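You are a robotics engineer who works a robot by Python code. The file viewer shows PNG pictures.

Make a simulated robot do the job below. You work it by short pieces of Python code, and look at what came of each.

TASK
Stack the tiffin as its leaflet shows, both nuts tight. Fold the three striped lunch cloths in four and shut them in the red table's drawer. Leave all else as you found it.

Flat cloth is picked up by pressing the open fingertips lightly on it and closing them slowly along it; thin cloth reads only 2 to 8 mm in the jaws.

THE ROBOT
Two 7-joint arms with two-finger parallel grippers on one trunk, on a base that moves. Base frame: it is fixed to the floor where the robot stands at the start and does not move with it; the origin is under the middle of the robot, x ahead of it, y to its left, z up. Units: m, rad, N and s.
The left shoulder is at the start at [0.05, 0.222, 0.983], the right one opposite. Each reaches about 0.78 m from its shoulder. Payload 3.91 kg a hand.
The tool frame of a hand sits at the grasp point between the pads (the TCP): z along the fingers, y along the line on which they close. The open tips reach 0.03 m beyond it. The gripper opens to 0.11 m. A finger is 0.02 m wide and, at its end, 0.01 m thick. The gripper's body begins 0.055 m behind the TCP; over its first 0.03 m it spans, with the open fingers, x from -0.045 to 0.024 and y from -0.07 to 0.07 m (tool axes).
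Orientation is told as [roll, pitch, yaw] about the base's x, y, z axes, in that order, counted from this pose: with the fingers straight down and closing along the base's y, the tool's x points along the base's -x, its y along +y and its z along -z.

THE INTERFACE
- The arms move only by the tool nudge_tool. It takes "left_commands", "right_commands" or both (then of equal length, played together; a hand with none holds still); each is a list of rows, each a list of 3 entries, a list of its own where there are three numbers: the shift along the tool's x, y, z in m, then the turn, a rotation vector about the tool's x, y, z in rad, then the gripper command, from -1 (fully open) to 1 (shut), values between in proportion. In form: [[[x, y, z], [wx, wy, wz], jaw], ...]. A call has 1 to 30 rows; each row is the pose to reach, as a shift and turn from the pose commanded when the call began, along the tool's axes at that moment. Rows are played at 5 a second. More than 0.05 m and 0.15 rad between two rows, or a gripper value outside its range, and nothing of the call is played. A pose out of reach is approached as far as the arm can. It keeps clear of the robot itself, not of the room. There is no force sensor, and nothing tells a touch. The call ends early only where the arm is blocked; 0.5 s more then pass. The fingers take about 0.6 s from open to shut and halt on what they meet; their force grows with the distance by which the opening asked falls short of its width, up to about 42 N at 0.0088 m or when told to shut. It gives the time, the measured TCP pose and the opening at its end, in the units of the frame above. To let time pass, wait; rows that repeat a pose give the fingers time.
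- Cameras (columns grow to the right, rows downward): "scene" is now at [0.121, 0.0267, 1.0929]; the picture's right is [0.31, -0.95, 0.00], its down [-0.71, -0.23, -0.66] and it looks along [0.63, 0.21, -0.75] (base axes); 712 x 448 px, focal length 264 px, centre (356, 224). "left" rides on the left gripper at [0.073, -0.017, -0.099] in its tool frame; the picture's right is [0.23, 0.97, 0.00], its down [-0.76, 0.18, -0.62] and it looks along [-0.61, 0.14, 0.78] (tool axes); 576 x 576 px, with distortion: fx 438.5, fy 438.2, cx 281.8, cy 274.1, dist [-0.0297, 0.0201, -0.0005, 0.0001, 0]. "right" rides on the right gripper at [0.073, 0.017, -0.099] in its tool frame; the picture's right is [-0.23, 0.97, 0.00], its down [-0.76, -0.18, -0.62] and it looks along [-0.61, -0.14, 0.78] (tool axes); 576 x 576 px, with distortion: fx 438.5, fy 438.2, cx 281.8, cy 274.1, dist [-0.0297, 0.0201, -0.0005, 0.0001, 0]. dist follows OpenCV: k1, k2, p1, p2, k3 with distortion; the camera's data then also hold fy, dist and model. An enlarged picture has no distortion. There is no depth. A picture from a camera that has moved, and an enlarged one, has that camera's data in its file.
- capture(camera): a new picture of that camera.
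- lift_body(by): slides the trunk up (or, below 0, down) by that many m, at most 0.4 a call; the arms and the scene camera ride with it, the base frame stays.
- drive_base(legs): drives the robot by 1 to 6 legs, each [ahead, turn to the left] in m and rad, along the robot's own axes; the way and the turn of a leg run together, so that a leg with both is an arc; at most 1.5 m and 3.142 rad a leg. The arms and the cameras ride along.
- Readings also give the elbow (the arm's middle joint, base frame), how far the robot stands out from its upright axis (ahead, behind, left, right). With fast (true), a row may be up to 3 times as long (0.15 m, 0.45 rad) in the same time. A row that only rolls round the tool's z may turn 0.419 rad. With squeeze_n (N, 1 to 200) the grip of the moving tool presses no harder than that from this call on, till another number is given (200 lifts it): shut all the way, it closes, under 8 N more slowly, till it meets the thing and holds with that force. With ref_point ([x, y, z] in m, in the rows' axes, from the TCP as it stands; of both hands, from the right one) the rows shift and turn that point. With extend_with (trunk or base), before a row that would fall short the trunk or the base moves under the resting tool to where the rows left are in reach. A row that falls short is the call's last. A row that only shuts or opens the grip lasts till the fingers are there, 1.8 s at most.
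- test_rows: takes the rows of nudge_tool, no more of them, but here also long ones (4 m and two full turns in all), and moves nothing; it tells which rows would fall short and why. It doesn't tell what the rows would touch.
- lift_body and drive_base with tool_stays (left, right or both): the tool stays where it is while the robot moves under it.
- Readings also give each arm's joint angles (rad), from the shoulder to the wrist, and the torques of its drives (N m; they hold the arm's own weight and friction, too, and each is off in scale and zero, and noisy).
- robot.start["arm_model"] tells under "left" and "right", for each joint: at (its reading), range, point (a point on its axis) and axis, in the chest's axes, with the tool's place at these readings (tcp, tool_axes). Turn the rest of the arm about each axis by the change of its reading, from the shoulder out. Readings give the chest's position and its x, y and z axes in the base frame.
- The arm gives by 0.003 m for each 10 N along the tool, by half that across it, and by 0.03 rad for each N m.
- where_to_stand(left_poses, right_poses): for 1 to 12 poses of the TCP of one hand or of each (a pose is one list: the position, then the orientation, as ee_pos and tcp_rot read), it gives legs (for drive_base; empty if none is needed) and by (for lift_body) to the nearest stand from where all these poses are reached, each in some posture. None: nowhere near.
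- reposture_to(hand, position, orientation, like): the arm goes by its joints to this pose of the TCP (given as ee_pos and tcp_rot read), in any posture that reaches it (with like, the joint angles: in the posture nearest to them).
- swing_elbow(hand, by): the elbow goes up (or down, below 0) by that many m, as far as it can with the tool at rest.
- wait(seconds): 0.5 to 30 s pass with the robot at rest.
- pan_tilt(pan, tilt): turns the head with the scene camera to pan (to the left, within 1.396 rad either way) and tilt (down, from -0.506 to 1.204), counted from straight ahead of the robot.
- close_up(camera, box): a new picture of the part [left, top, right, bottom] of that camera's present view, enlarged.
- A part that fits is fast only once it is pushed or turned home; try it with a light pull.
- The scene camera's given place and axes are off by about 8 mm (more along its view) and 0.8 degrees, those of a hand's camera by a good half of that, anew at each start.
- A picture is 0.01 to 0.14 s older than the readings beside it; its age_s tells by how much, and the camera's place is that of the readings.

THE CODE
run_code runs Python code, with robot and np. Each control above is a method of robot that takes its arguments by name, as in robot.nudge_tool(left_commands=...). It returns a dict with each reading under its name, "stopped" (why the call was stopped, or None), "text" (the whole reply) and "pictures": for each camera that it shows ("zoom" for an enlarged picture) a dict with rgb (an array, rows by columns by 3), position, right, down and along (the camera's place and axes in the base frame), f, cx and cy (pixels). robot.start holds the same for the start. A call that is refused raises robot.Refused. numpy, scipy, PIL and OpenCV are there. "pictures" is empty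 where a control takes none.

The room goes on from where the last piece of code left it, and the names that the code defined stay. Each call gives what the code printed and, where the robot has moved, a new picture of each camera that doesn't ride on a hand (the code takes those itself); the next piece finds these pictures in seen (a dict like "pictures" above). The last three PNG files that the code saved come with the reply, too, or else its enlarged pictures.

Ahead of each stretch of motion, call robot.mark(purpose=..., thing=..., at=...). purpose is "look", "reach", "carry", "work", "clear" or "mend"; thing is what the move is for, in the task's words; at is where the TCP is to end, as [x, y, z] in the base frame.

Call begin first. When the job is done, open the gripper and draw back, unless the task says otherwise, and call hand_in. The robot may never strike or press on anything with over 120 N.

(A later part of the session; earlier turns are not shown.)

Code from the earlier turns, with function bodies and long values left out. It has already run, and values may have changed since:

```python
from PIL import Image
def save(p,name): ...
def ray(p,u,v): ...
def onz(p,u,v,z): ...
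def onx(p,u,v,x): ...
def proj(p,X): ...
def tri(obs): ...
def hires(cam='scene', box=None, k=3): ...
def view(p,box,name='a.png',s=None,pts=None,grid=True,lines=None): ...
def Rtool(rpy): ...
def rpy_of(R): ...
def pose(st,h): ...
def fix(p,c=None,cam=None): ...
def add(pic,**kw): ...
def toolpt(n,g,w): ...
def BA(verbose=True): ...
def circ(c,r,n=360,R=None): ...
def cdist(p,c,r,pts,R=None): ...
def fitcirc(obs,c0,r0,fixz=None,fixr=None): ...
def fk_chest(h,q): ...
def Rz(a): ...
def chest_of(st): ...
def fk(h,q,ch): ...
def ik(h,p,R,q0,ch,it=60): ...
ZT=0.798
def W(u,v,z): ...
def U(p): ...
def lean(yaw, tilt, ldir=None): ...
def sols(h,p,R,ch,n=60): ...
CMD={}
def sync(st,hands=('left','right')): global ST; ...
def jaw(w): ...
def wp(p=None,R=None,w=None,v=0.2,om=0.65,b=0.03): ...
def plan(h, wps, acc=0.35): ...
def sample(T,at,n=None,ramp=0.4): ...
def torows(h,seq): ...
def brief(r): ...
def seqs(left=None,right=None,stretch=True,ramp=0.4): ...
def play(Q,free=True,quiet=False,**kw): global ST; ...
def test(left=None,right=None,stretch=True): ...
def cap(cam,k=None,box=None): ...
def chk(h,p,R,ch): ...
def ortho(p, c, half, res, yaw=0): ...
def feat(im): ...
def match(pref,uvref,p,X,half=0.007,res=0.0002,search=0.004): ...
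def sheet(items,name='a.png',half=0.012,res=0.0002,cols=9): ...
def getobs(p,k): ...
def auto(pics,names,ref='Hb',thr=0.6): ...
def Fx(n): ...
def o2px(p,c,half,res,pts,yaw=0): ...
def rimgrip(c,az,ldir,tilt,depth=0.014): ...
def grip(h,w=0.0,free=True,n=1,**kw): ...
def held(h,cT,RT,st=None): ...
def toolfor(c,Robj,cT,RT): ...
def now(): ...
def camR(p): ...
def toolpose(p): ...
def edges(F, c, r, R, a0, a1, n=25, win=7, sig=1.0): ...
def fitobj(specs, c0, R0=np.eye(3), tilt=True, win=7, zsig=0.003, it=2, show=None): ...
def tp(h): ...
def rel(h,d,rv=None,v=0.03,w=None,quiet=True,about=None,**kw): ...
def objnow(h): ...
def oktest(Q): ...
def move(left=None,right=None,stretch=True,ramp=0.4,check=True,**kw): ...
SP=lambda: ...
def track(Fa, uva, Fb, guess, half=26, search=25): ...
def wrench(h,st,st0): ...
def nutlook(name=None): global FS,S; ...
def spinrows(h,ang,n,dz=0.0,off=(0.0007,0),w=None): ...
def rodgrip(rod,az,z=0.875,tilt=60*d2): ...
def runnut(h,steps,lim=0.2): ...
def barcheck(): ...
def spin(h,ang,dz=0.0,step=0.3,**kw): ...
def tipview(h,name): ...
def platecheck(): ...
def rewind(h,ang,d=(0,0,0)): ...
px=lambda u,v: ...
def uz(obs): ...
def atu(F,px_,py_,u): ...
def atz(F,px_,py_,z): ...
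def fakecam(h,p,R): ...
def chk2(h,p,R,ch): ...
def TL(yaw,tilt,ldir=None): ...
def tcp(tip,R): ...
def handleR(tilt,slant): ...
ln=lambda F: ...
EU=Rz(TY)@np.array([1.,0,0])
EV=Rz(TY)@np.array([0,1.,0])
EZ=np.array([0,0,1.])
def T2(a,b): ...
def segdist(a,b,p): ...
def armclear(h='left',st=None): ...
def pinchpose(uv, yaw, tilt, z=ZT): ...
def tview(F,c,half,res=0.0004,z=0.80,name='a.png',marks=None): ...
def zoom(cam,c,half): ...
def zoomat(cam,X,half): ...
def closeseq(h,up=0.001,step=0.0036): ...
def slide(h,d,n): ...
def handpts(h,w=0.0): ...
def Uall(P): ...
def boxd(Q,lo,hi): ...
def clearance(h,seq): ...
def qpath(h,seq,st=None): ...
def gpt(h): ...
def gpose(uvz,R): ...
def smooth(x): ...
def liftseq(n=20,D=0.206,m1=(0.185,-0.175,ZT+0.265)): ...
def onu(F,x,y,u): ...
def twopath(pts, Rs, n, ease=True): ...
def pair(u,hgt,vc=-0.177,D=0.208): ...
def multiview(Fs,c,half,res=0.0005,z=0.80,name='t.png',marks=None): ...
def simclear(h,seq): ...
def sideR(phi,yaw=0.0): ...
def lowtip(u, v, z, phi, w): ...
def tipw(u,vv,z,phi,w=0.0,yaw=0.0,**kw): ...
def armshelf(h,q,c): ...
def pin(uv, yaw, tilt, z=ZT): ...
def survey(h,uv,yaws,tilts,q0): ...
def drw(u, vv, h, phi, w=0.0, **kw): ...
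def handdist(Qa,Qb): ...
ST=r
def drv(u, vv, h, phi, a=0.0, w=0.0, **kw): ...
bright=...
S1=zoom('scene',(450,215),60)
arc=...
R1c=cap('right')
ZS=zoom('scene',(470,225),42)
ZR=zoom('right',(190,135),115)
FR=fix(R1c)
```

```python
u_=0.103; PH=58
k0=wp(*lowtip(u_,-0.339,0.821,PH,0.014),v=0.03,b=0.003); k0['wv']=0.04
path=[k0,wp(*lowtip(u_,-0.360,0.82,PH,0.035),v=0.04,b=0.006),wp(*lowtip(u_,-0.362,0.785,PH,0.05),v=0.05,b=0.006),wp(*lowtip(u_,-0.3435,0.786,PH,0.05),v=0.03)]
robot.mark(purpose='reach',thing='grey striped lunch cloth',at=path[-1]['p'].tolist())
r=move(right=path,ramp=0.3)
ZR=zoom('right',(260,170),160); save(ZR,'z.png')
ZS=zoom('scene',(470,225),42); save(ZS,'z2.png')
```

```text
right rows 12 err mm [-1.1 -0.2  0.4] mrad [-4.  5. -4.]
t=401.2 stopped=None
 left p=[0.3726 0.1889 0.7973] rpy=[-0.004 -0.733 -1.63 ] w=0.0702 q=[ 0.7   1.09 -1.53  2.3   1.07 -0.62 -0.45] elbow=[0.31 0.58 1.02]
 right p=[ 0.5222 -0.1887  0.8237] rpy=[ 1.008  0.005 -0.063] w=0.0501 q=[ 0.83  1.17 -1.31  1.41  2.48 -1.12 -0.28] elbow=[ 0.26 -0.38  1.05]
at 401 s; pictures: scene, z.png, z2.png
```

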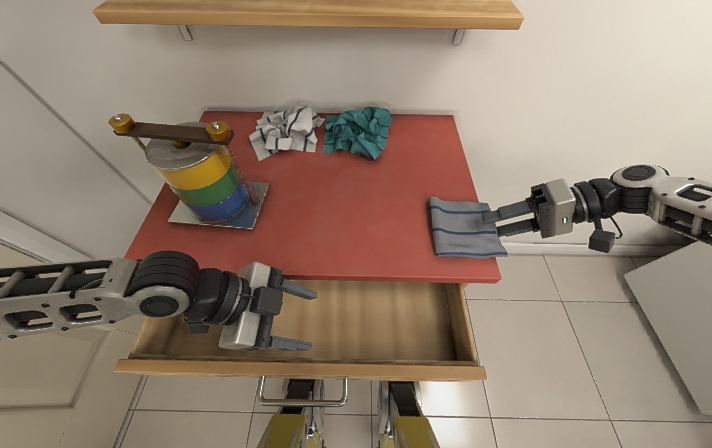

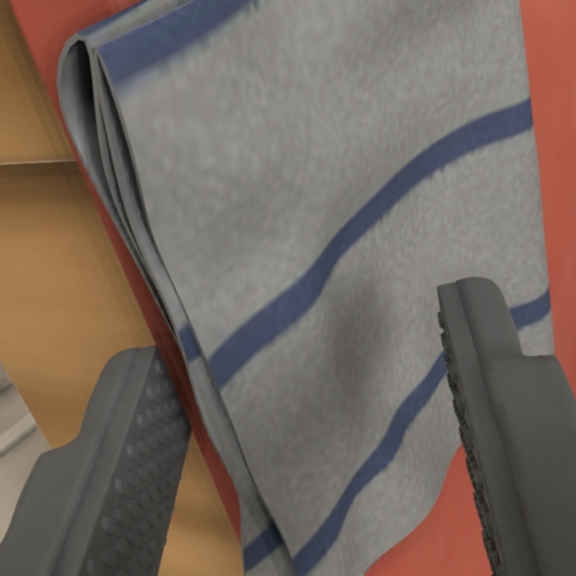

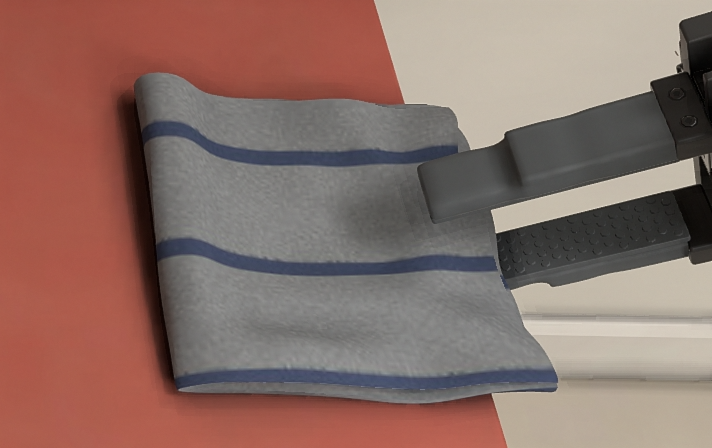

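```python
for name,a_,b_ in (('top 2nd end',(215,376),(495,265)),('low 2nd end',(186,346),(504,284)),('upper tip',(438,287),(433,222))):
    X,e=tri([(ZR,*a_),(ZS,*b_)]); print(name,np.round(U(X),4),e)
p,R=pose(ST,'right')
print('model upper tip',np.round(U(p+R@np.array([0.0097,0.025,0.0304])),4),'lower tip',np.round(U(p+R@np.array([0.0097,-0.025,0.0304])),4))
print('table lower edge',np.round(atz(ZR,237,540,0.777),4),np.round(atz(ZR,120,275,0.777),4))
ZR2=zoom('right',(215,205),55); save(ZR2,'z.png')
```

```text
top 2nd end [ 0.0924 -0.3507  0.8027] [0.0002, 0.0002]
low 2nd end [ 0.0854 -0.3528  0.801 ] [0.0002, 0.0002]
upper tip [ 0.0926 -0.3175  0.8287] [0.0008, 0.0008]
model upper tip [ 0.0924 -0.3172  0.8287] lower tip [ 0.0921 -0.3439  0.7864]
table lower edge [ 0.1492 -0.3404  0.777 ] [ 0.0797 -0.3414  0.777 ]
at 401 s; pictures: z.png
```

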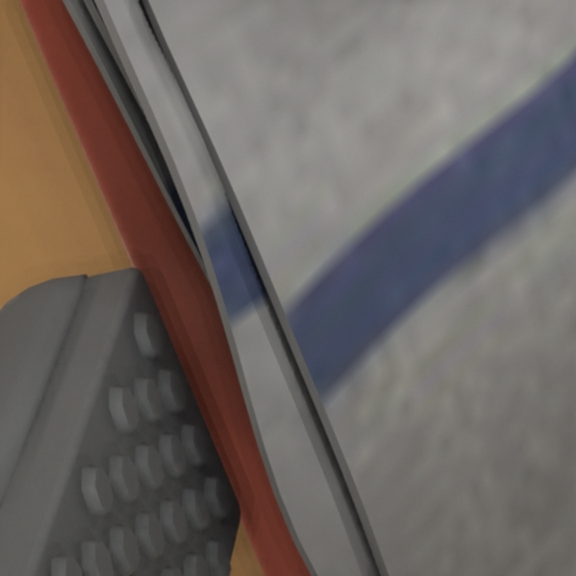

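```python
seq=[lowtip(u_,-0.3412,0.788,PH,0.046),lowtip(u_,-0.3408,0.792,PH,0.038),lowtip(u_,-0.3406,0.796,PH,0.03),lowtip(u_,-0.3405,0.798,PH,0.022),lowtip(u_,-0.3405,0.799,PH,0.015),lowtip(u_,-0.3405,0.7995,PH,0.009),(lowtip(u_,-0.3405,0.8,PH,0.004)[0],sideR(PH),0.0)]
r=play({'right':seq})
ZR=zoom('right',(250,190),90); save(ZR,'z.png')
ZS=zoom('scene',(470,225),42); save(ZS,'z2.png')
```

```text
right rows 7 err mm [1.9 1.8 1.5] mrad [14. -8.  6.]
t=402.9 stopped=None
 left p=[0.3724 0.1891 0.7973] rpy=[-0.004 -0.733 -1.63 ] w=0.0702 q=[ 0.7   1.09 -1.53  2.3   1.07 -0.62 -0.45] elbow=[0.31 0.58 1.02]
 right p=[ 0.5247 -0.1959  0.8193] rpy=[ 1.027 -0.007 -0.053] w=0.0032 q=[ 0.82  1.15 -1.3   1.35  2.5  -1.16 -0.33] elbow=[ 0.26 -0.38  1.05]
at 403 s; pictures: scene, z.png, z2.png
```

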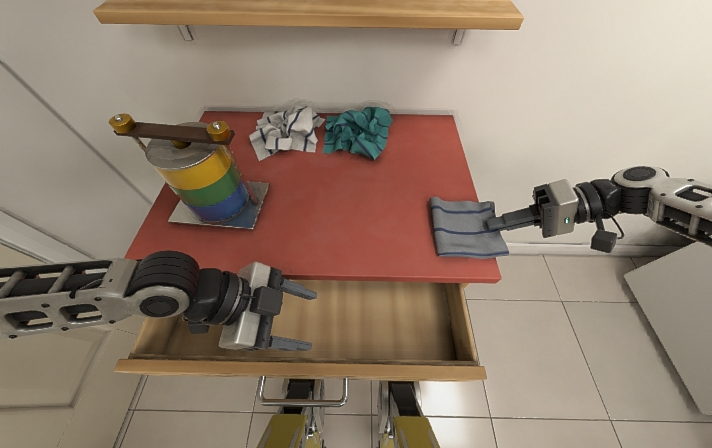

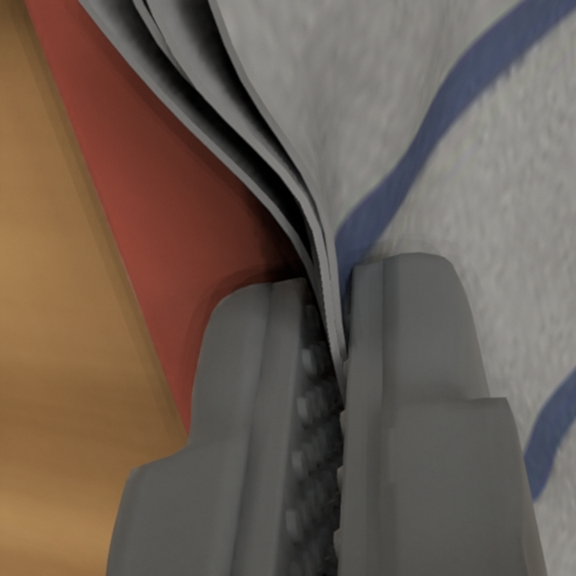

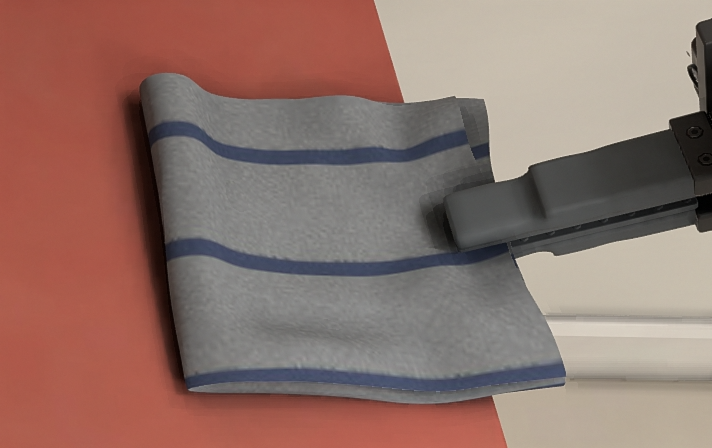

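```python
up=[tipw(0.103,-0.335,0.83,55,v=0.06),tipw(0.10,-0.265,0.915,38,v=0.11),tipw(0.07,-0.215,0.95,28,v=0.1)]
robot.mark(purpose='carry',thing='grey striped lunch cloth',at=drv(-0.058,-0.225,0.018,0)['p'].tolist())
r=move(right=up,ramp=0.5)
R1c=cap('right'); save(R1c,'r.png')
ZS=zoomat('scene',W(0.07,-0.215,0.89),62); save(ZS,'z2.png')
```

```text
right rows 14 err mm [-0.8 -0.7 -2. ] mrad [-13.   3.  -4.]
t=406.0 stopped=None
 left p=[0.3725 0.1889 0.7973] rpy=[-0.004 -0.733 -1.63 ] w=0.0702 q=[ 0.7   1.09 -1.53  2.3   1.07 -0.63 -0.45] elbow=[0.31 0.58 1.02]
 right p=[ 0.4971 -0.0607  0.9748] rpy=[ 0.476  0.002 -0.063] w=0.0030 q=[ 1.42  1.08 -1.39  2.11  1.79 -1.24  1.  ] elbow=[ 0.31 -0.37  1.12]
at 406 s; pictures: scene, r.png, z2.png
```

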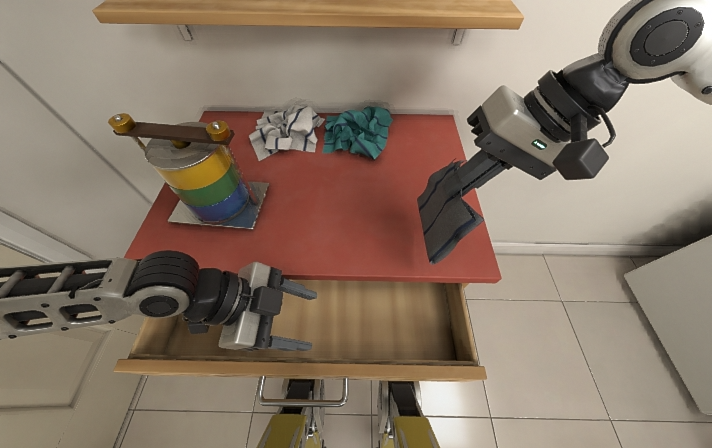

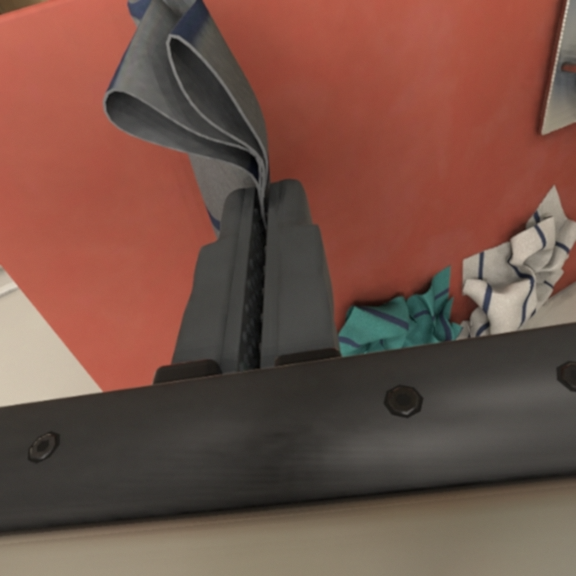

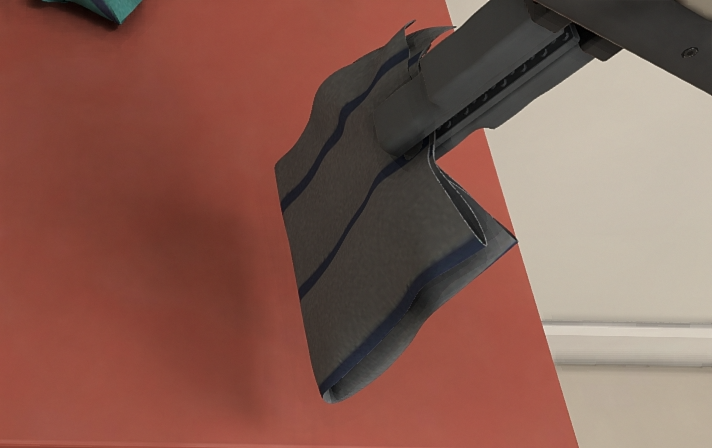

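```python
def dry(u,vv,z,phi,yaw=0.0,w=0.0,**kw):
    R=Rz(yaw)@sideR(phi); return wp(W(u,vv,z)-0.0304*R[:,2],R,w,**kw)
ins=[dry(-0.06,-0.125,0.94,10,0.55,v=0.14,b=0.02),dry(-0.063,-0.11,0.875,3,0.55,v=0.08,b=0.01),dry(-0.057,-0.10,0.825,-5,0.0,v=0.07,om=0.55,b=0.01),
     dry(-0.057,-0.115,0.80,-10,v=0.07),dry(-0.057,-0.17,0.76,-15,v=0.08),dry(-0.057,-0.215,0.722,-8,v=0.07)]
Q=seqs(right=ins,ramp=0.5); print(clearance('right',Q['right']),qpath('right',Q['right']),handdist(Q['right'],[(*CMD['left'],0.07)]*len(Q['right'])))
t=oktest(Q); print(t)
if 'short' not in t:
    r=play(Q)
    L1=cap('left'); R1c=cap('right'); save(R1c,'r.png')
    ZL=zoomat('left',W(-0.062,-0.17,0.71),105); Image.fromarray(bright(ZL['rgb'])[::-1,::-1]).save('z.png')
    ZS=zoom('scene',(410,325),45); Image.fromarray(bright(ZS['rgb'])).save('z2.png')
```

```text
{'shelf': 0.207, 'tiffin': 0.186, 'table': 0.012, 'wall': 0.354, 'front': 0.054} maxe=0.0002 qmin=[ 1.26  0.24 -2.1   2.12  0.95 -1.57  1.  ] qmax=[ 1.54  1.08 -1.39  2.37  1.78 -1.25  1.95] end=[ 1.26  0.58 -2.1   2.19  0.95 -1.34  1.8 ] 0.048
every row is in reach
right rows 29 err mm [ 0.5  1.  -2. ] mrad [ 5.  4. -4.]
t=413.3 stopped=None
 left p=[0.3725 0.1888 0.7973] rpy=[-0.004 -0.733 -1.63 ] w=0.0702 q=[ 0.7   1.09 -1.53  2.3   1.07 -0.62 -0.45] elbow=[0.31 0.58 1.02]
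 right p=[ 0.3727 -0.033   0.7501] rpy=[-0.135  0.004 -0.063] w=0.0030 q=[ 1.26  0.57 -2.09  2.18  0.96 -1.34  1.8 ] elbow=[ 0.41 -0.27  1.05]
at 414 s; pictures: scene, r.png, z.png, z2.png
```

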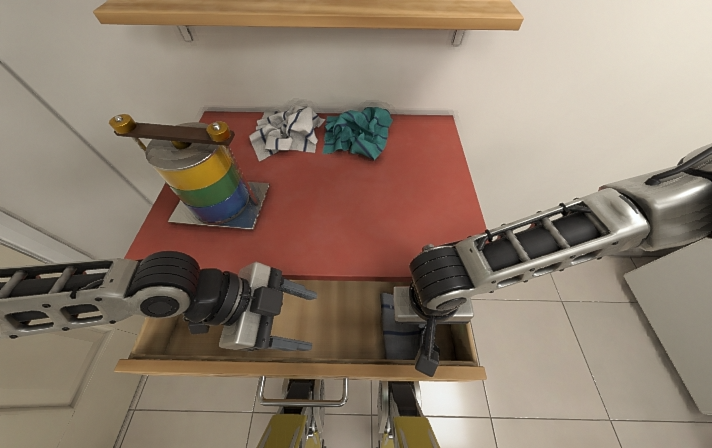

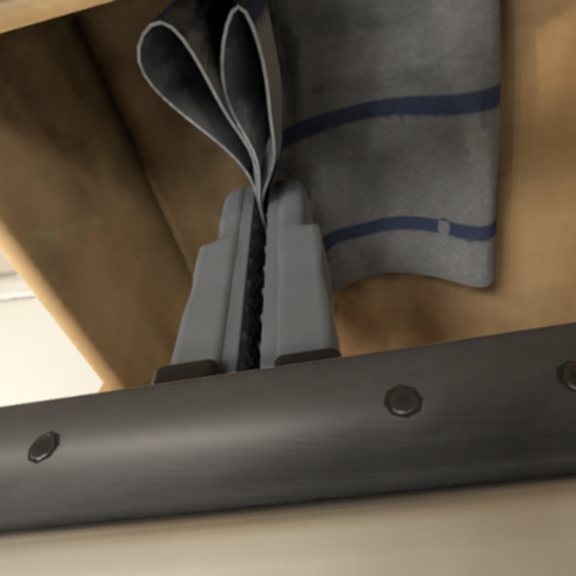

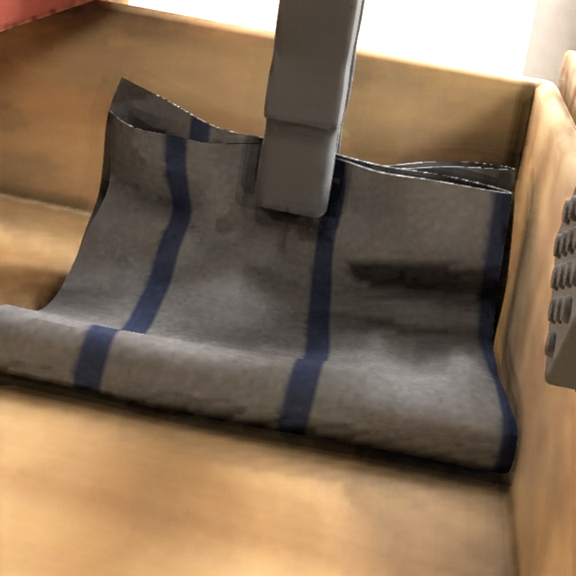

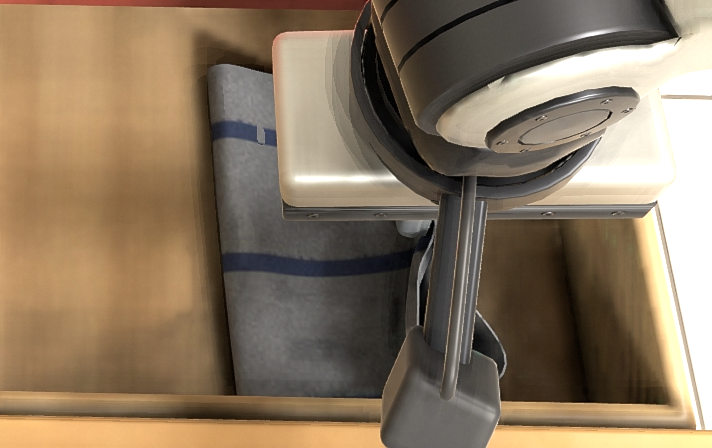

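```python
r=move(right=[dry(-0.057,-0.229,0.706,-2,v=0.05,b=0.005),dry(-0.057,-0.234,0.698,0,v=0.03)],ramp=0.3)
robot.mark(purpose='clear',thing='grey striped lunch cloth',at=dry(-0.05,-0.21,0.85,0)['p'].tolist())
k=dry(-0.057,-0.234,0.70,0,w=0.022,v=0.03,b=0.002); k['wv']=0.05
r=move(right=[k,dry(-0.057,-0.237,0.725,0,w=0.022,v=0.05,b=0.01),dry(-0.055,-0.215,0.85,0,w=0.026,v=0.14)],ramp=0.3)
L1=cap('left'); R1c=cap('right'); save(R1c,'r.png')
ZL=zoomat('left',W(-0.062,-0.17,0.70),105); Image.fromarray(bright(ZL['rgb'])[::-1,::-1]).save('z.png')
ZS=zoom('scene',(410,325),45); Image.fromarray(bright(ZS['rgb'])).save('z2.png')
```

```text
right rows 6 err mm [0.5 0.8 2. ] mrad [-2. -3.  9.]
t=415.0 stopped=None
 left p=[0.3726 0.1889 0.7973] rpy=[-0.004 -0.733 -1.63 ] w=0.0702 q=[ 0.7   1.09 -1.53  2.3   1.07 -0.62 -0.45] elbow=[0.31 0.58 1.02]
 right p=[ 0.3713 -0.0564  0.7304] rpy=[-0.002 -0.003 -0.05 ] w=0.0030 q=[ 1.22  0.74 -2.14  2.19  0.82 -1.13  1.69] elbow=[ 0.37 -0.31  1.05]
right rows 11 err mm [ 0.4 -0.  -1.2] mrad [-3. -1. -7.]
t=417.6 stopped=None
 left p=[0.3726 0.1889 0.7973] rpy=[-0.004 -0.733 -1.63 ] w=0.0702 q=[ 0.7   1.09 -1.53  2.3   1.07 -0.62 -0.45] elbow=[0.31 0.58 1.02]
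 right p=[ 0.3743 -0.0384  0.8792] rpy=[-0.003 -0.001 -0.066] w=0.0262 q=[ 1.56  0.79 -1.92  2.48  1.28 -1.36  1.73] elbow=[ 0.38 -0.32  1.13]
at 418 s; pictures: scene, r.png, z.png, z2.png
```

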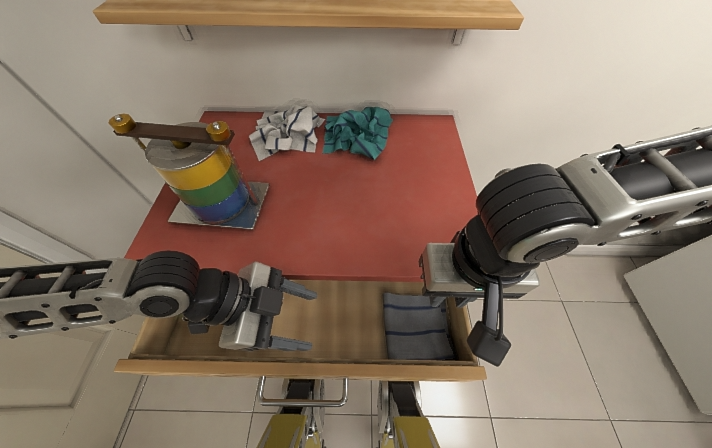

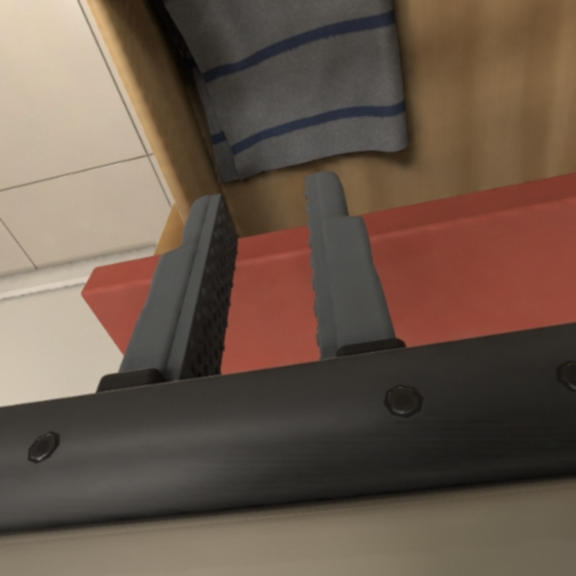

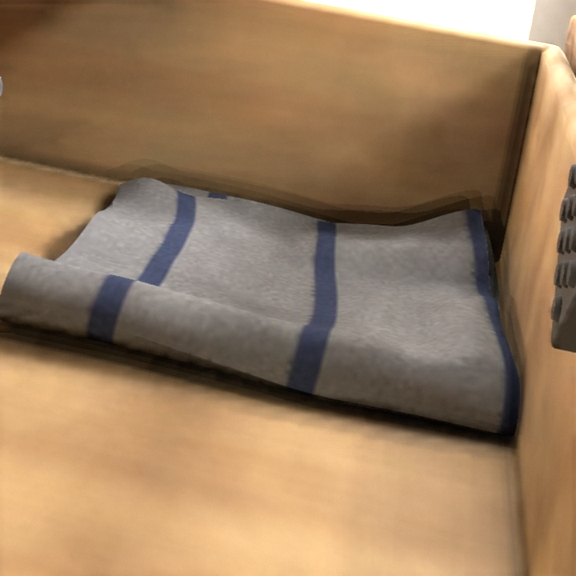

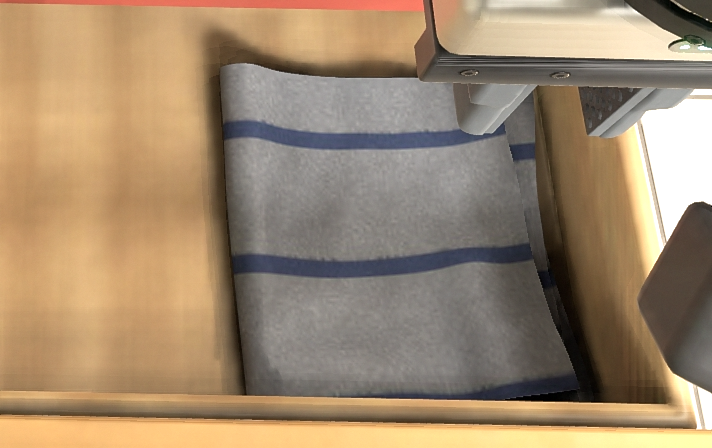

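```python
ZR=zoom('right',(225,100),100); a=(255*(ZR['rgb']/255.)**0.6).astype(np.uint8); Image.fromarray(a).save('z.png')
ZS=zoom('scene',(435,335),37.4); a=(255*(ZS['rgb']/255.)**0.6).astype(np.uint8); Image.fromarray(a).save('z2.png')
C2=cap('scene',6,[245,95,400,170]); FC2=fix(C2); tview(FC2,(0.37,0.015),(0.11,0.19),0.00035,0.7995,'t.png')
```

```text
at 418 s; pictures: z.png, z2.png, t.png
```

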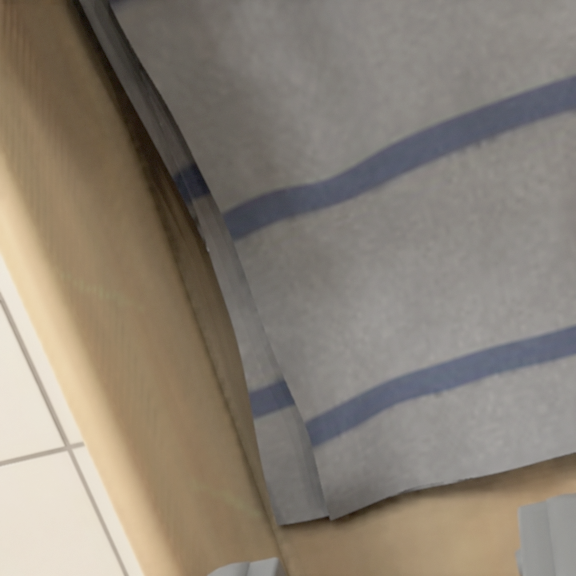

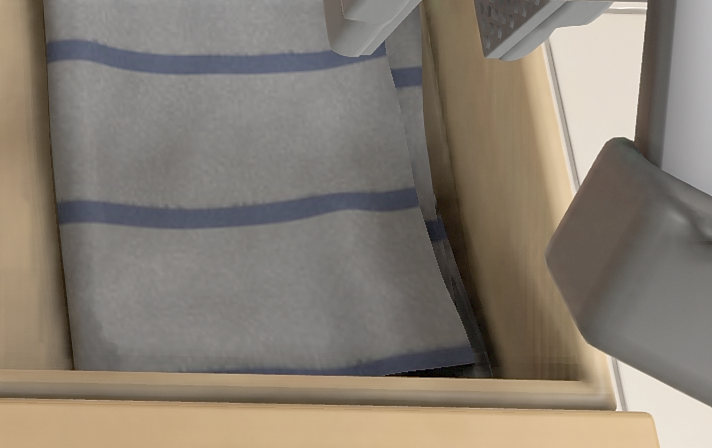

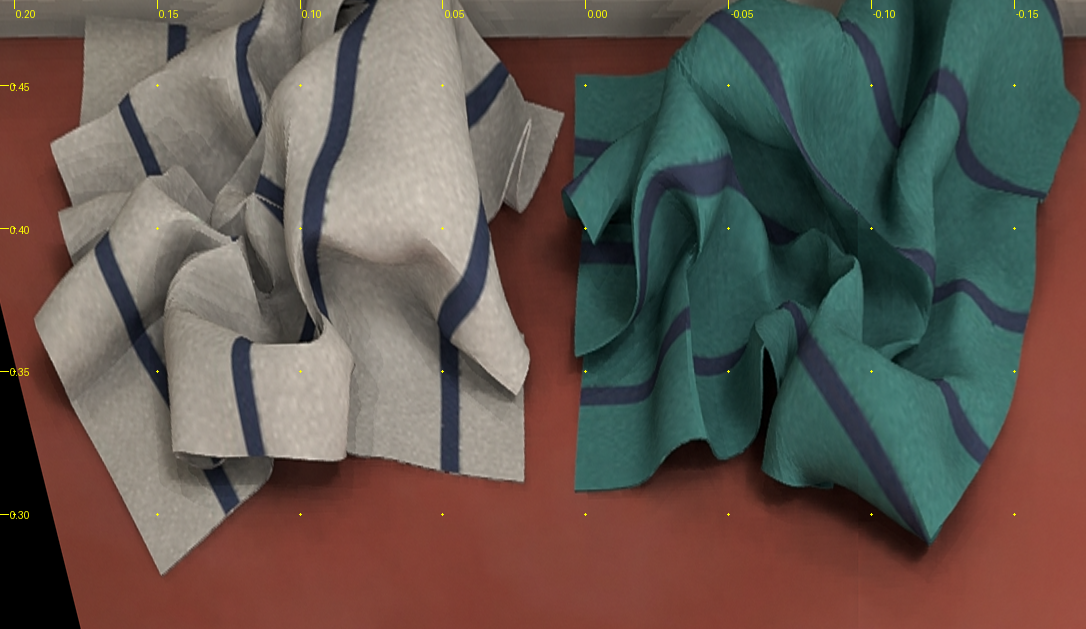

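```python
gpr=[0.319,-0.012]; YW=0.2; TI=np.radians(32)
pr,Rr=pinchpose(gpr,YW,TI,ZT+0.002)
p0,R0=CMD['right']
path=[wp(p0+EZ*0.05+EU*0.06+EV*0.03,TL(0.05,np.radians(5)),0.026,v=0.18,b=0.04),wp(pr+EZ*0.06-EU*0.05-EV*0.02,Rr,0.024,v=0.22,b=0.04),wp(pr+EZ*0.025,Rr,0.024,v=0.12)]
Q=seqs(right=path,ramp=0.5); print(clearance('right',Q['right']),qpath('right',Q['right']),handdist(Q['right'],[(*CMD['left'],0.07)]*len(Q['right'])),min(simclear('right',Q['right'])))
t=oktest(Q); print(t)
if 'short' not in t:
    robot.mark(purpose='reach',thing='teal striped lunch cloth',at=pr.tolist())
    r=play(Q); stR=ST
    ZR=zoomat('right',W(*gpr,0.8),110); save(ZR,'z.png')
    tview(ZR,(0.325,-0.012),0.04,0.00012,0.7995,'t.png',marks=[gpr])
```

```text
{'shelf': 0.062, 'tiffin': 0.079, 'table': 0.072, 'wall': 0.127, 'front': 0.108} maxe=0.0002 qmin=[ 1.42 -0.1  -1.91  0.84  1.06 -1.39  0.97] qmax=[ 1.67  0.78 -1.8   2.47  1.42 -0.93  1.72] end=[ 1.42 -0.1  -1.82  0.84  1.14 -0.93  0.97] 0.106 0.109
every row is in reach
right rows 15 err mm [-2.2  1.2  0.4] mrad [8. 2. 5.]
t=421.1 stopped=None
 left p=[0.3726 0.1889 0.7973] rpy=[-0.004 -0.733 -1.63 ] w=0.0702 q=[ 0.71  1.09 -1.54  2.3   1.07 -0.62 -0.44] elbow=[0.31 0.58 1.02]
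 right p=[0.7492 0.1423 0.8563] rpy=[ 0.01  -0.558  0.141] w=0.0244 q=[ 1.41 -0.09 -1.8   0.86  1.13 -0.94  0.97] elbow=[ 0.46 -0.08  1.09]
at 421 s; pictures: scene, z.png, t.png
```

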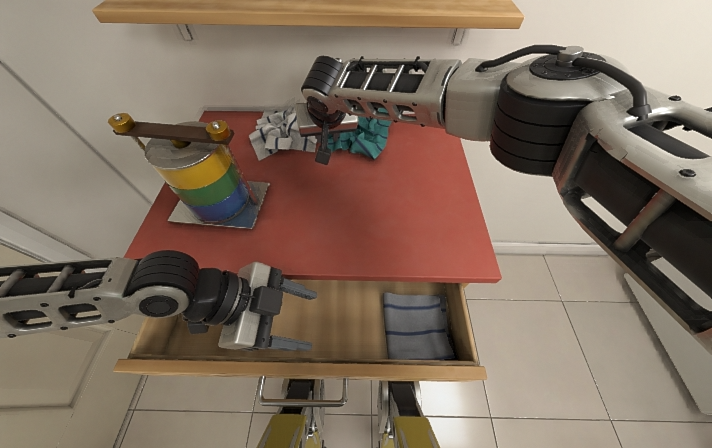

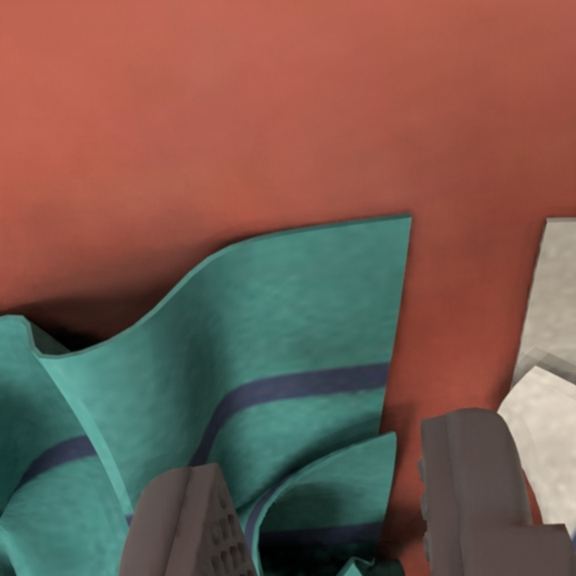

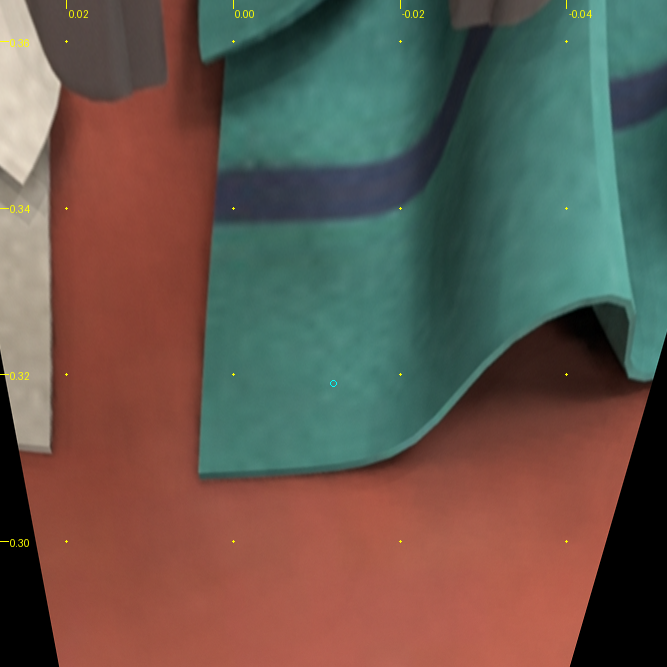

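```python
pr,Rr=pinchpose([0.3185,-0.012],YW,TI,ZT+0.0015)
r=move(right=[wp(pr,Rr,0.024,v=0.035)],free=False,ramp=0.3)
Fw=wrench('right',ST,stR); print(np.round(Fw,2))
Za=zoom('right',(275,200),110)
e=(pose(ST,'right')[0]-pr)[2]
if e>0.001:
    r=play({'right':closeseq('right',up=0.0014)},free=False)
Zb=zoom('right',(275,200),110)
Image.fromarray(np.hstack([Za['rgb'],Zb['rgb']])).save('z.png')
```

```text
right rows 6 err mm [ 1.8 -1.   2.3] mrad [-3. -2. -2.]
t=422.6 stopped=None
 left p=[0.3725 0.1889 0.7974] rpy=[-0.004 -0.733 -1.63 ] w=0.0702 q=[ 0.71  1.09 -1.54  2.3   1.07 -0.62 -0.44] elbow=[0.31 0.58 1.02]
 right p=[0.7527 0.1401 0.8327] rpy=[-0.004 -0.56   0.141] w=0.0244 q=[ 1.36 -0.12 -1.81  0.78  1.1  -0.9   0.96] elbow=[ 0.46 -0.07  1.08]
[ 1.67 -1.09  2.85  0.1   0.24  0.07]
right rows 6 err mm [ 2.2 -1.3  0.8] mrad [-3.  1. -2.]
t=438.9 stopped=None
 left p=[0.3726 0.1889 0.7973] rpy=[-0.004 -0.733 -1.63 ] w=0.0702 q=[ 0.71  1.09 -1.54  2.3   1.07 -0.62 -0.45] elbow=[0.31 0.58 1.03]
 right p=[0.7531 0.1398 0.8326] rpy=[-0.003 -0.557  0.141] w=0.0017 q=[ 1.37 -0.13 -1.84  0.77  1.14 -0.88  0.95] elbow=[ 0.46 -0.07  1.08]
at 439 s; pictures: scene, z.png
```

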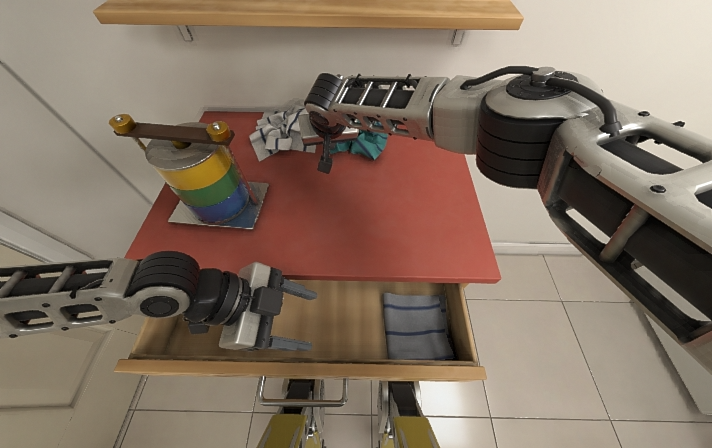

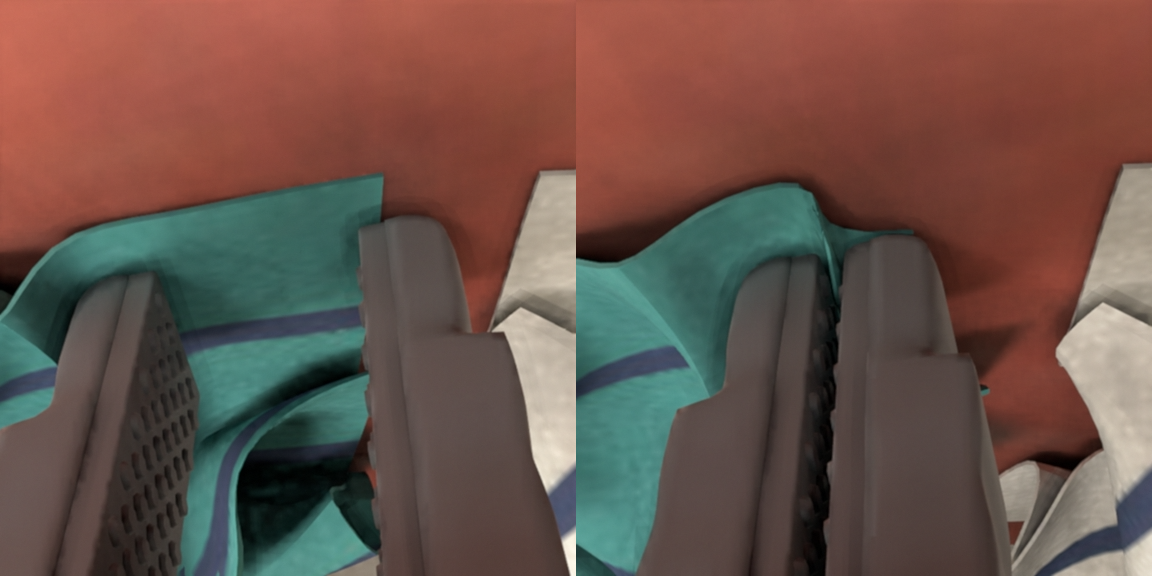

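```python
pa=pinchpose([0.305,-0.03],0.22,np.radians(32),ZT+0.018); pb=pinchpose([0.17,-0.17],0.7,np.radians(24),ZT+0.02); pc=pinchpose([0.05,-0.275],1.35,np.radians(15),ZT+0.009)
rgt=[wp(*pa,0.0,v=0.08,b=0.015),wp(*pb,0.0,v=0.14,b=0.06),wp(*pc,0.0,v=0.13)]
pl,Rl=CMD['left']
lft=[wp(pl+EZ*0.09,TL(-1.45,np.radians(36)),0.05,v=0.08,b=0.04),wp(W(0.03,0.0,0.93),TL(-0.8,np.radians(20)),0.026,v=0.1)]
Q=seqs(left=lft,right=rgt,ramp=0.5)
for h in Q: print(h,clearance(h,Q[h]),qpath(h,Q[h]),min(simclear(h,Q[h])))
hd=handdist(Q['right'],Q['left']); print(hd)
t=oktest(Q); print(t)
if 'short' not in t and hd>0.04:
    robot.mark(purpose='work',thing='teal striped lunch cloth',at=pc[0].tolist())
    r=play(Q)
    L1=cap('left'); R1c=cap('right'); Image.fromarray(np.hstack([L1['rgb'],R1c['rgb']])).save('h.png')
    S1=cap('scene',3,[280,100,517,290]); tview(fix(S1),(0.2,-0.15),(0.21,0.21),0.0005,0.80,'t.png')
```

```text
left {'shelf': 0.23, 'tiffin': 0.079, 'table': 0.026, 'wall': 0.37, 'front': 0.011} maxe=0.0128 qmin=[ 0.71  0.66 -1.54  2.3   1.   -1.67 -0.44] qmax=[ 0.96  1.12 -1.1   2.49  1.11 -0.62  0.66] end=[ 0.96  0.66 -1.1   2.35  1.04 -1.67  0.66] 0.11
right {'shelf': 0.077, 'tiffin': 0.083, 'table': 0.049, 'wall': 0.131, 'front': 0.155} maxe=0.0001 qmin=[ 1.38 -0.11 -2.17  0.81  1.09 -0.91 -0.26] qmax=[ 1.69  1.04 -1.85  2.13  1.41 -0.81  1.05] end=[ 1.69  1.04 -2.17  2.13  1.41 -0.86 -0.26] 0.107
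0.129
left hand would fall short: row 8, 9, 10, 11, 12, 13 (row 8: joint 4 at its end (1 is at the shoulder); short by 0.007 m and 0.017 rad; another posture of the arm reaches the last pose; with extend_with the robot looks for a place from which the rows are in reach)
at 439 s; pictures: scene
```

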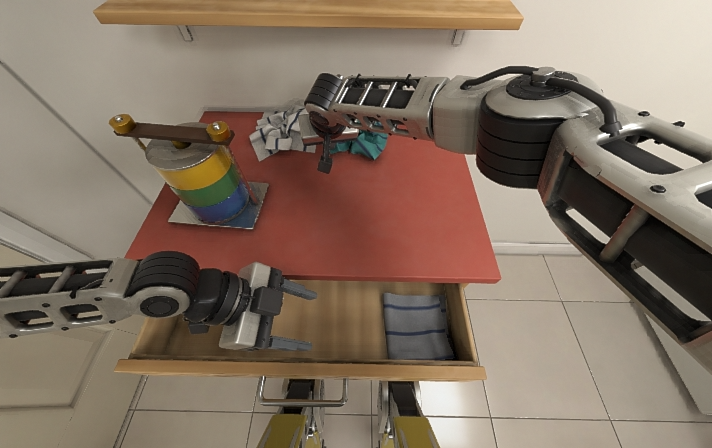

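```python
lft=[wp(pl+EZ*0.065+EU*0.008-EV*0.02,TL(-1.5,np.radians(34)),0.05,v=0.08,b=0.03),wp(W(0.01,-0.02,0.90),TL(-1.2,np.radians(22)),0.04,v=0.09,b=0.03),wp(W(0.05,-0.01,0.92),TL(-0.8,np.radians(18)),0.026,v=0.08)]
Q=seqs(left=lft,right=rgt,ramp=0.5)
for h in Q: print(h,clearance(h,Q[h]),qpath(h,Q[h]),min(simclear(h,Q[h])))
hd=handdist(Q['right'],Q['left']); print(hd)
t=oktest(Q); print(t)
if 'short' not in t and hd>0.04:
    robot.mark(purpose='work',thing='teal striped lunch cloth',at=pc[0].tolist())
    r=play(Q)
    L1=cap('left'); R1c=cap('right'); Image.fromarray(np.hstack([L1['rgb'],R1c['rgb']])).save('h.png')
    S1=cap('scene',3,[280,100,517,290]); tview(fix(S1),(0.2,-0.15),(0.21,0.21),0.0005,0.80,'t.png')
```

```text
left {'shelf': 0.211, 'tiffin': 0.069, 'table': 0.026, 'wall': 0.349, 'front': 0.012} maxe=0.0001 qmin=[ 0.71  0.65 -1.54  2.24  0.98 -1.56 -0.44] qmax=[ 1.11  1.09 -1.27  2.46  1.09 -0.63  0.68] end=[ 1.11  0.65 -1.27  2.24  1.09 -1.56  0.68] 0.1
right {'shelf': 0.077, 'tiffin': 0.083, 'table': 0.049, 'wall': 0.131, 'front': 0.155} maxe=0.0001 qmin=[ 1.38 -0.11 -2.17  0.81  1.09 -0.91 -0.26] qmax=[ 1.69  1.04 -1.85  2.13  1.41 -0.81  1.05] end=[ 1.69  1.04 -2.17  2.13  1.41 -0.86 -0.26] 0.107
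0.119
every row is in reach
left rows 18 err mm [-0.5  0.2  0.8] mrad [ 2. -2. -0.]
right rows 18 err mm [-0.8  0.9  1. ] mrad [-6. -1.  1.]
t=443.5 stopped=None
 left p=[0.4903 0.1603 0.9208] rpy=[ 0.003 -0.314 -0.86 ] w=0.0262 q=[ 1.11  0.65 -1.26  2.25  1.09 -1.57  0.68] elbow=[0.43 0.49 1.04]
 right p=[ 0.4748 -0.1021  0.8399] rpy=[-0.003 -0.256  1.293] w=0.0016 q=[ 1.66  1.05 -2.14  2.13  1.4  -0.89 -0.26] elbow=[ 0.32 -0.37  1.15]
at 444 s; pictures: scene, h.png, t.png
```

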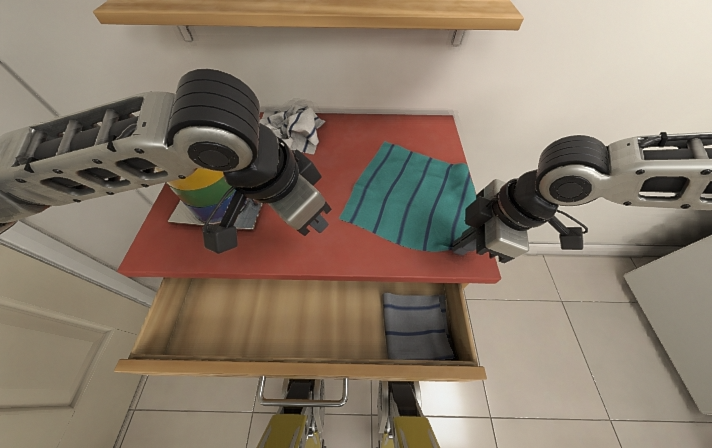

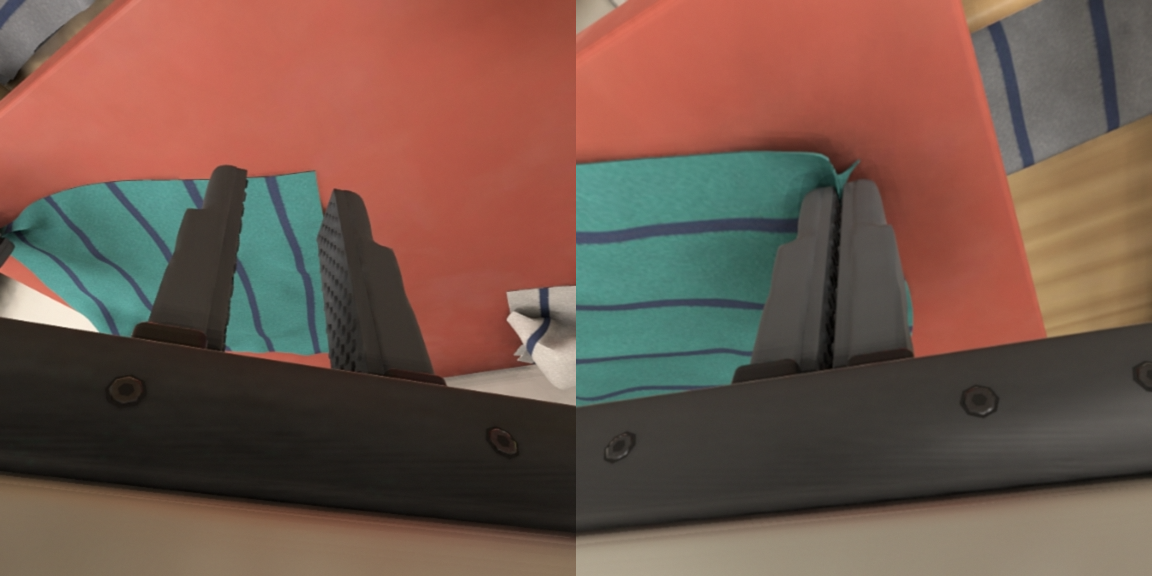

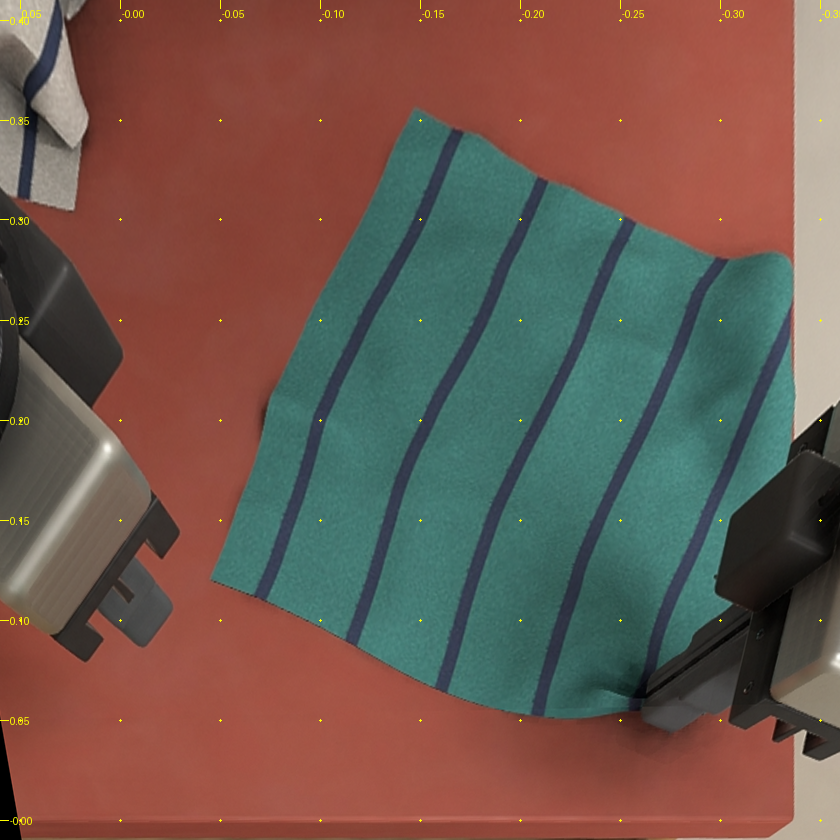

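```python
FL=fix(L1); cL=atz(FL,317,170.5,ZT+0.0012); print(np.round(cL,4))
cn=(cL[:2]+np.array([0.120,-0.0455]))/2; az=np.radians(-66)
gp=cn+0.020*np.array([np.cos(az),np.sin(az)])
pg,Rg=pinchpose(gp,az,np.radians(15),ZT+0.0012)
Q=seqs(left=[wp(pg+EZ*0.025,Rg,0.026,v=0.12,b=0.02),wp(pg,Rg,0.026,v=0.035)],ramp=0.4)
print(clearance('left',Q['left']),min(simclear('left',Q['left'])))
t=oktest(Q); print(t)
if 'short' not in t:
    robot.mark(purpose='reach',thing='teal striped lunch cloth',at=pg.tolist())
    stF=ST; r=play(Q,free=False); print(np.round(wrench('left',ST,stF),2))
    Za=zoom('left',(290,170),110); save(Za,'z.png')
```

```text
[ 0.122  -0.0429  0.7992]
{'shelf': 0.157, 'tiffin': 0.06, 'table': 0.08, 'wall': 0.261, 'front': 0.201} 0.036
every row is in reach
left rows 11 err mm [ 0.1 -0.7  0.7] mrad [ 0.  2. -2.]
t=445.8 stopped=None
 left p=[0.5674 0.1009 0.8318] rpy=[-0.002 -0.261 -1.212] w=0.0262 q=[ 1.08  0.4  -1.37  1.68  1.1  -1.35  0.07] elbow=[0.45 0.42 1.01]
 right p=[ 0.4748 -0.102   0.8402] rpy=[-0.003 -0.256  1.293] w=0.0016 q=[ 1.66  1.05 -2.14  2.13  1.4  -0.89 -0.26] elbow=[ 0.32 -0.37  1.15]
[ 0.63  1.84  0.07 -0.26  0.1  -0.06]
at 446 s; pictures: scene, z.png
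```

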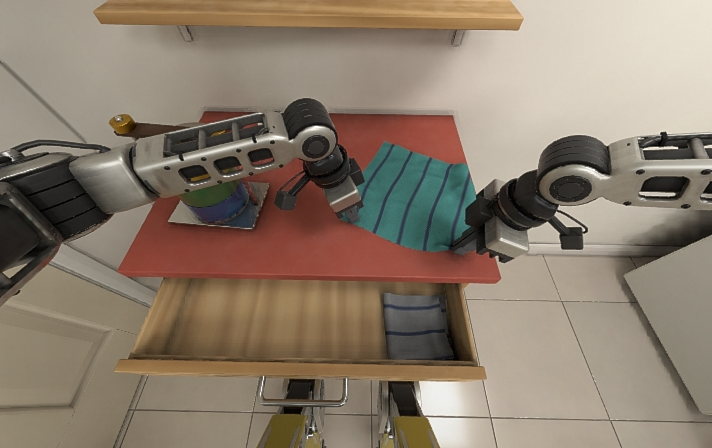

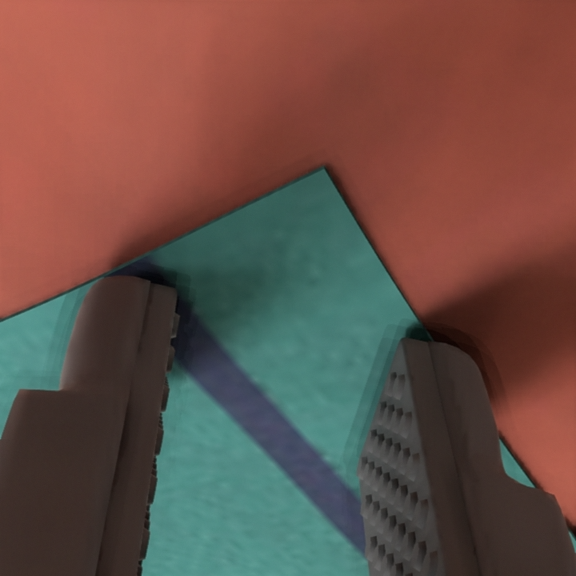

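```python
r=rel('left',-EZ*0.002,v=0.02,quiet=False); Fw=wrench('left',ST,stF); print(np.round(Fw,2))
e=(pose(ST,'left')[0]-CMD['left'][0])[2]
if e>0.0012:
    q=closeseq('left',up=0.001)
    r=play({'left':q,'right':slide('right',(EU*0.3+EV*0.95)*0.011,len(q))},free=False)
Zb=zoom('left',(290,170),110); save(Zb,'z.png')
print(gpt('left'),gpt('right'),np.linalg.norm(gpt('left')-gpt('right')))
```

```text
left rows 1 err mm [-0.1 -0.6  2.6] mrad [ 1. -3.  2.]
t=446.2 stopped=None
 left p=[0.5672 0.101  0.8317] rpy=[ 0.003 -0.262 -1.21 ] w=0.0262 q=[ 1.08  0.4  -1.37  1.68  1.1  -1.35  0.07] elbow=[0.45 0.42 1.01]
 right p=[ 0.4747 -0.1021  0.8402] rpy=[-0.003 -0.256  1.293] w=0.0016 q=[ 1.66  1.05 -2.14  2.13  1.4  -0.89 -0.26] elbow=[ 0.32 -0.37  1.15]
[ 1.47  1.99  2.73 -0.15  0.09 -0.05]
left rows 7 err mm [-0.2 -1.1  1.6] mrad [-2. -2.  1.]
right rows 7 err mm [ 2.2 -1.1  0.8] mrad [0. 0. 0.]
t=447.9 stopped=None
 left p=[0.5671 0.1005 0.8317] rpy=[ 0.001 -0.264 -1.21 ] w=0.0020 q=[ 1.07  0.4  -1.37  1.68  1.1  -1.34  0.07] elbow=[0.45 0.42 1.01]
 right p=[ 0.4809 -0.093   0.8407] rpy=[-0.003 -0.256  1.293] w=0.0016 q=[ 1.65  1.01 -2.12  2.13  1.4  -0.89 -0.22] elbow=[ 0.33 -0.36  1.15]
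[ 0.1305 -0.0656  0.8037] [ 0.0532 -0.2605  0.8135] 0.2099522713985206
at 448 s; pictures: scene, z.png
```

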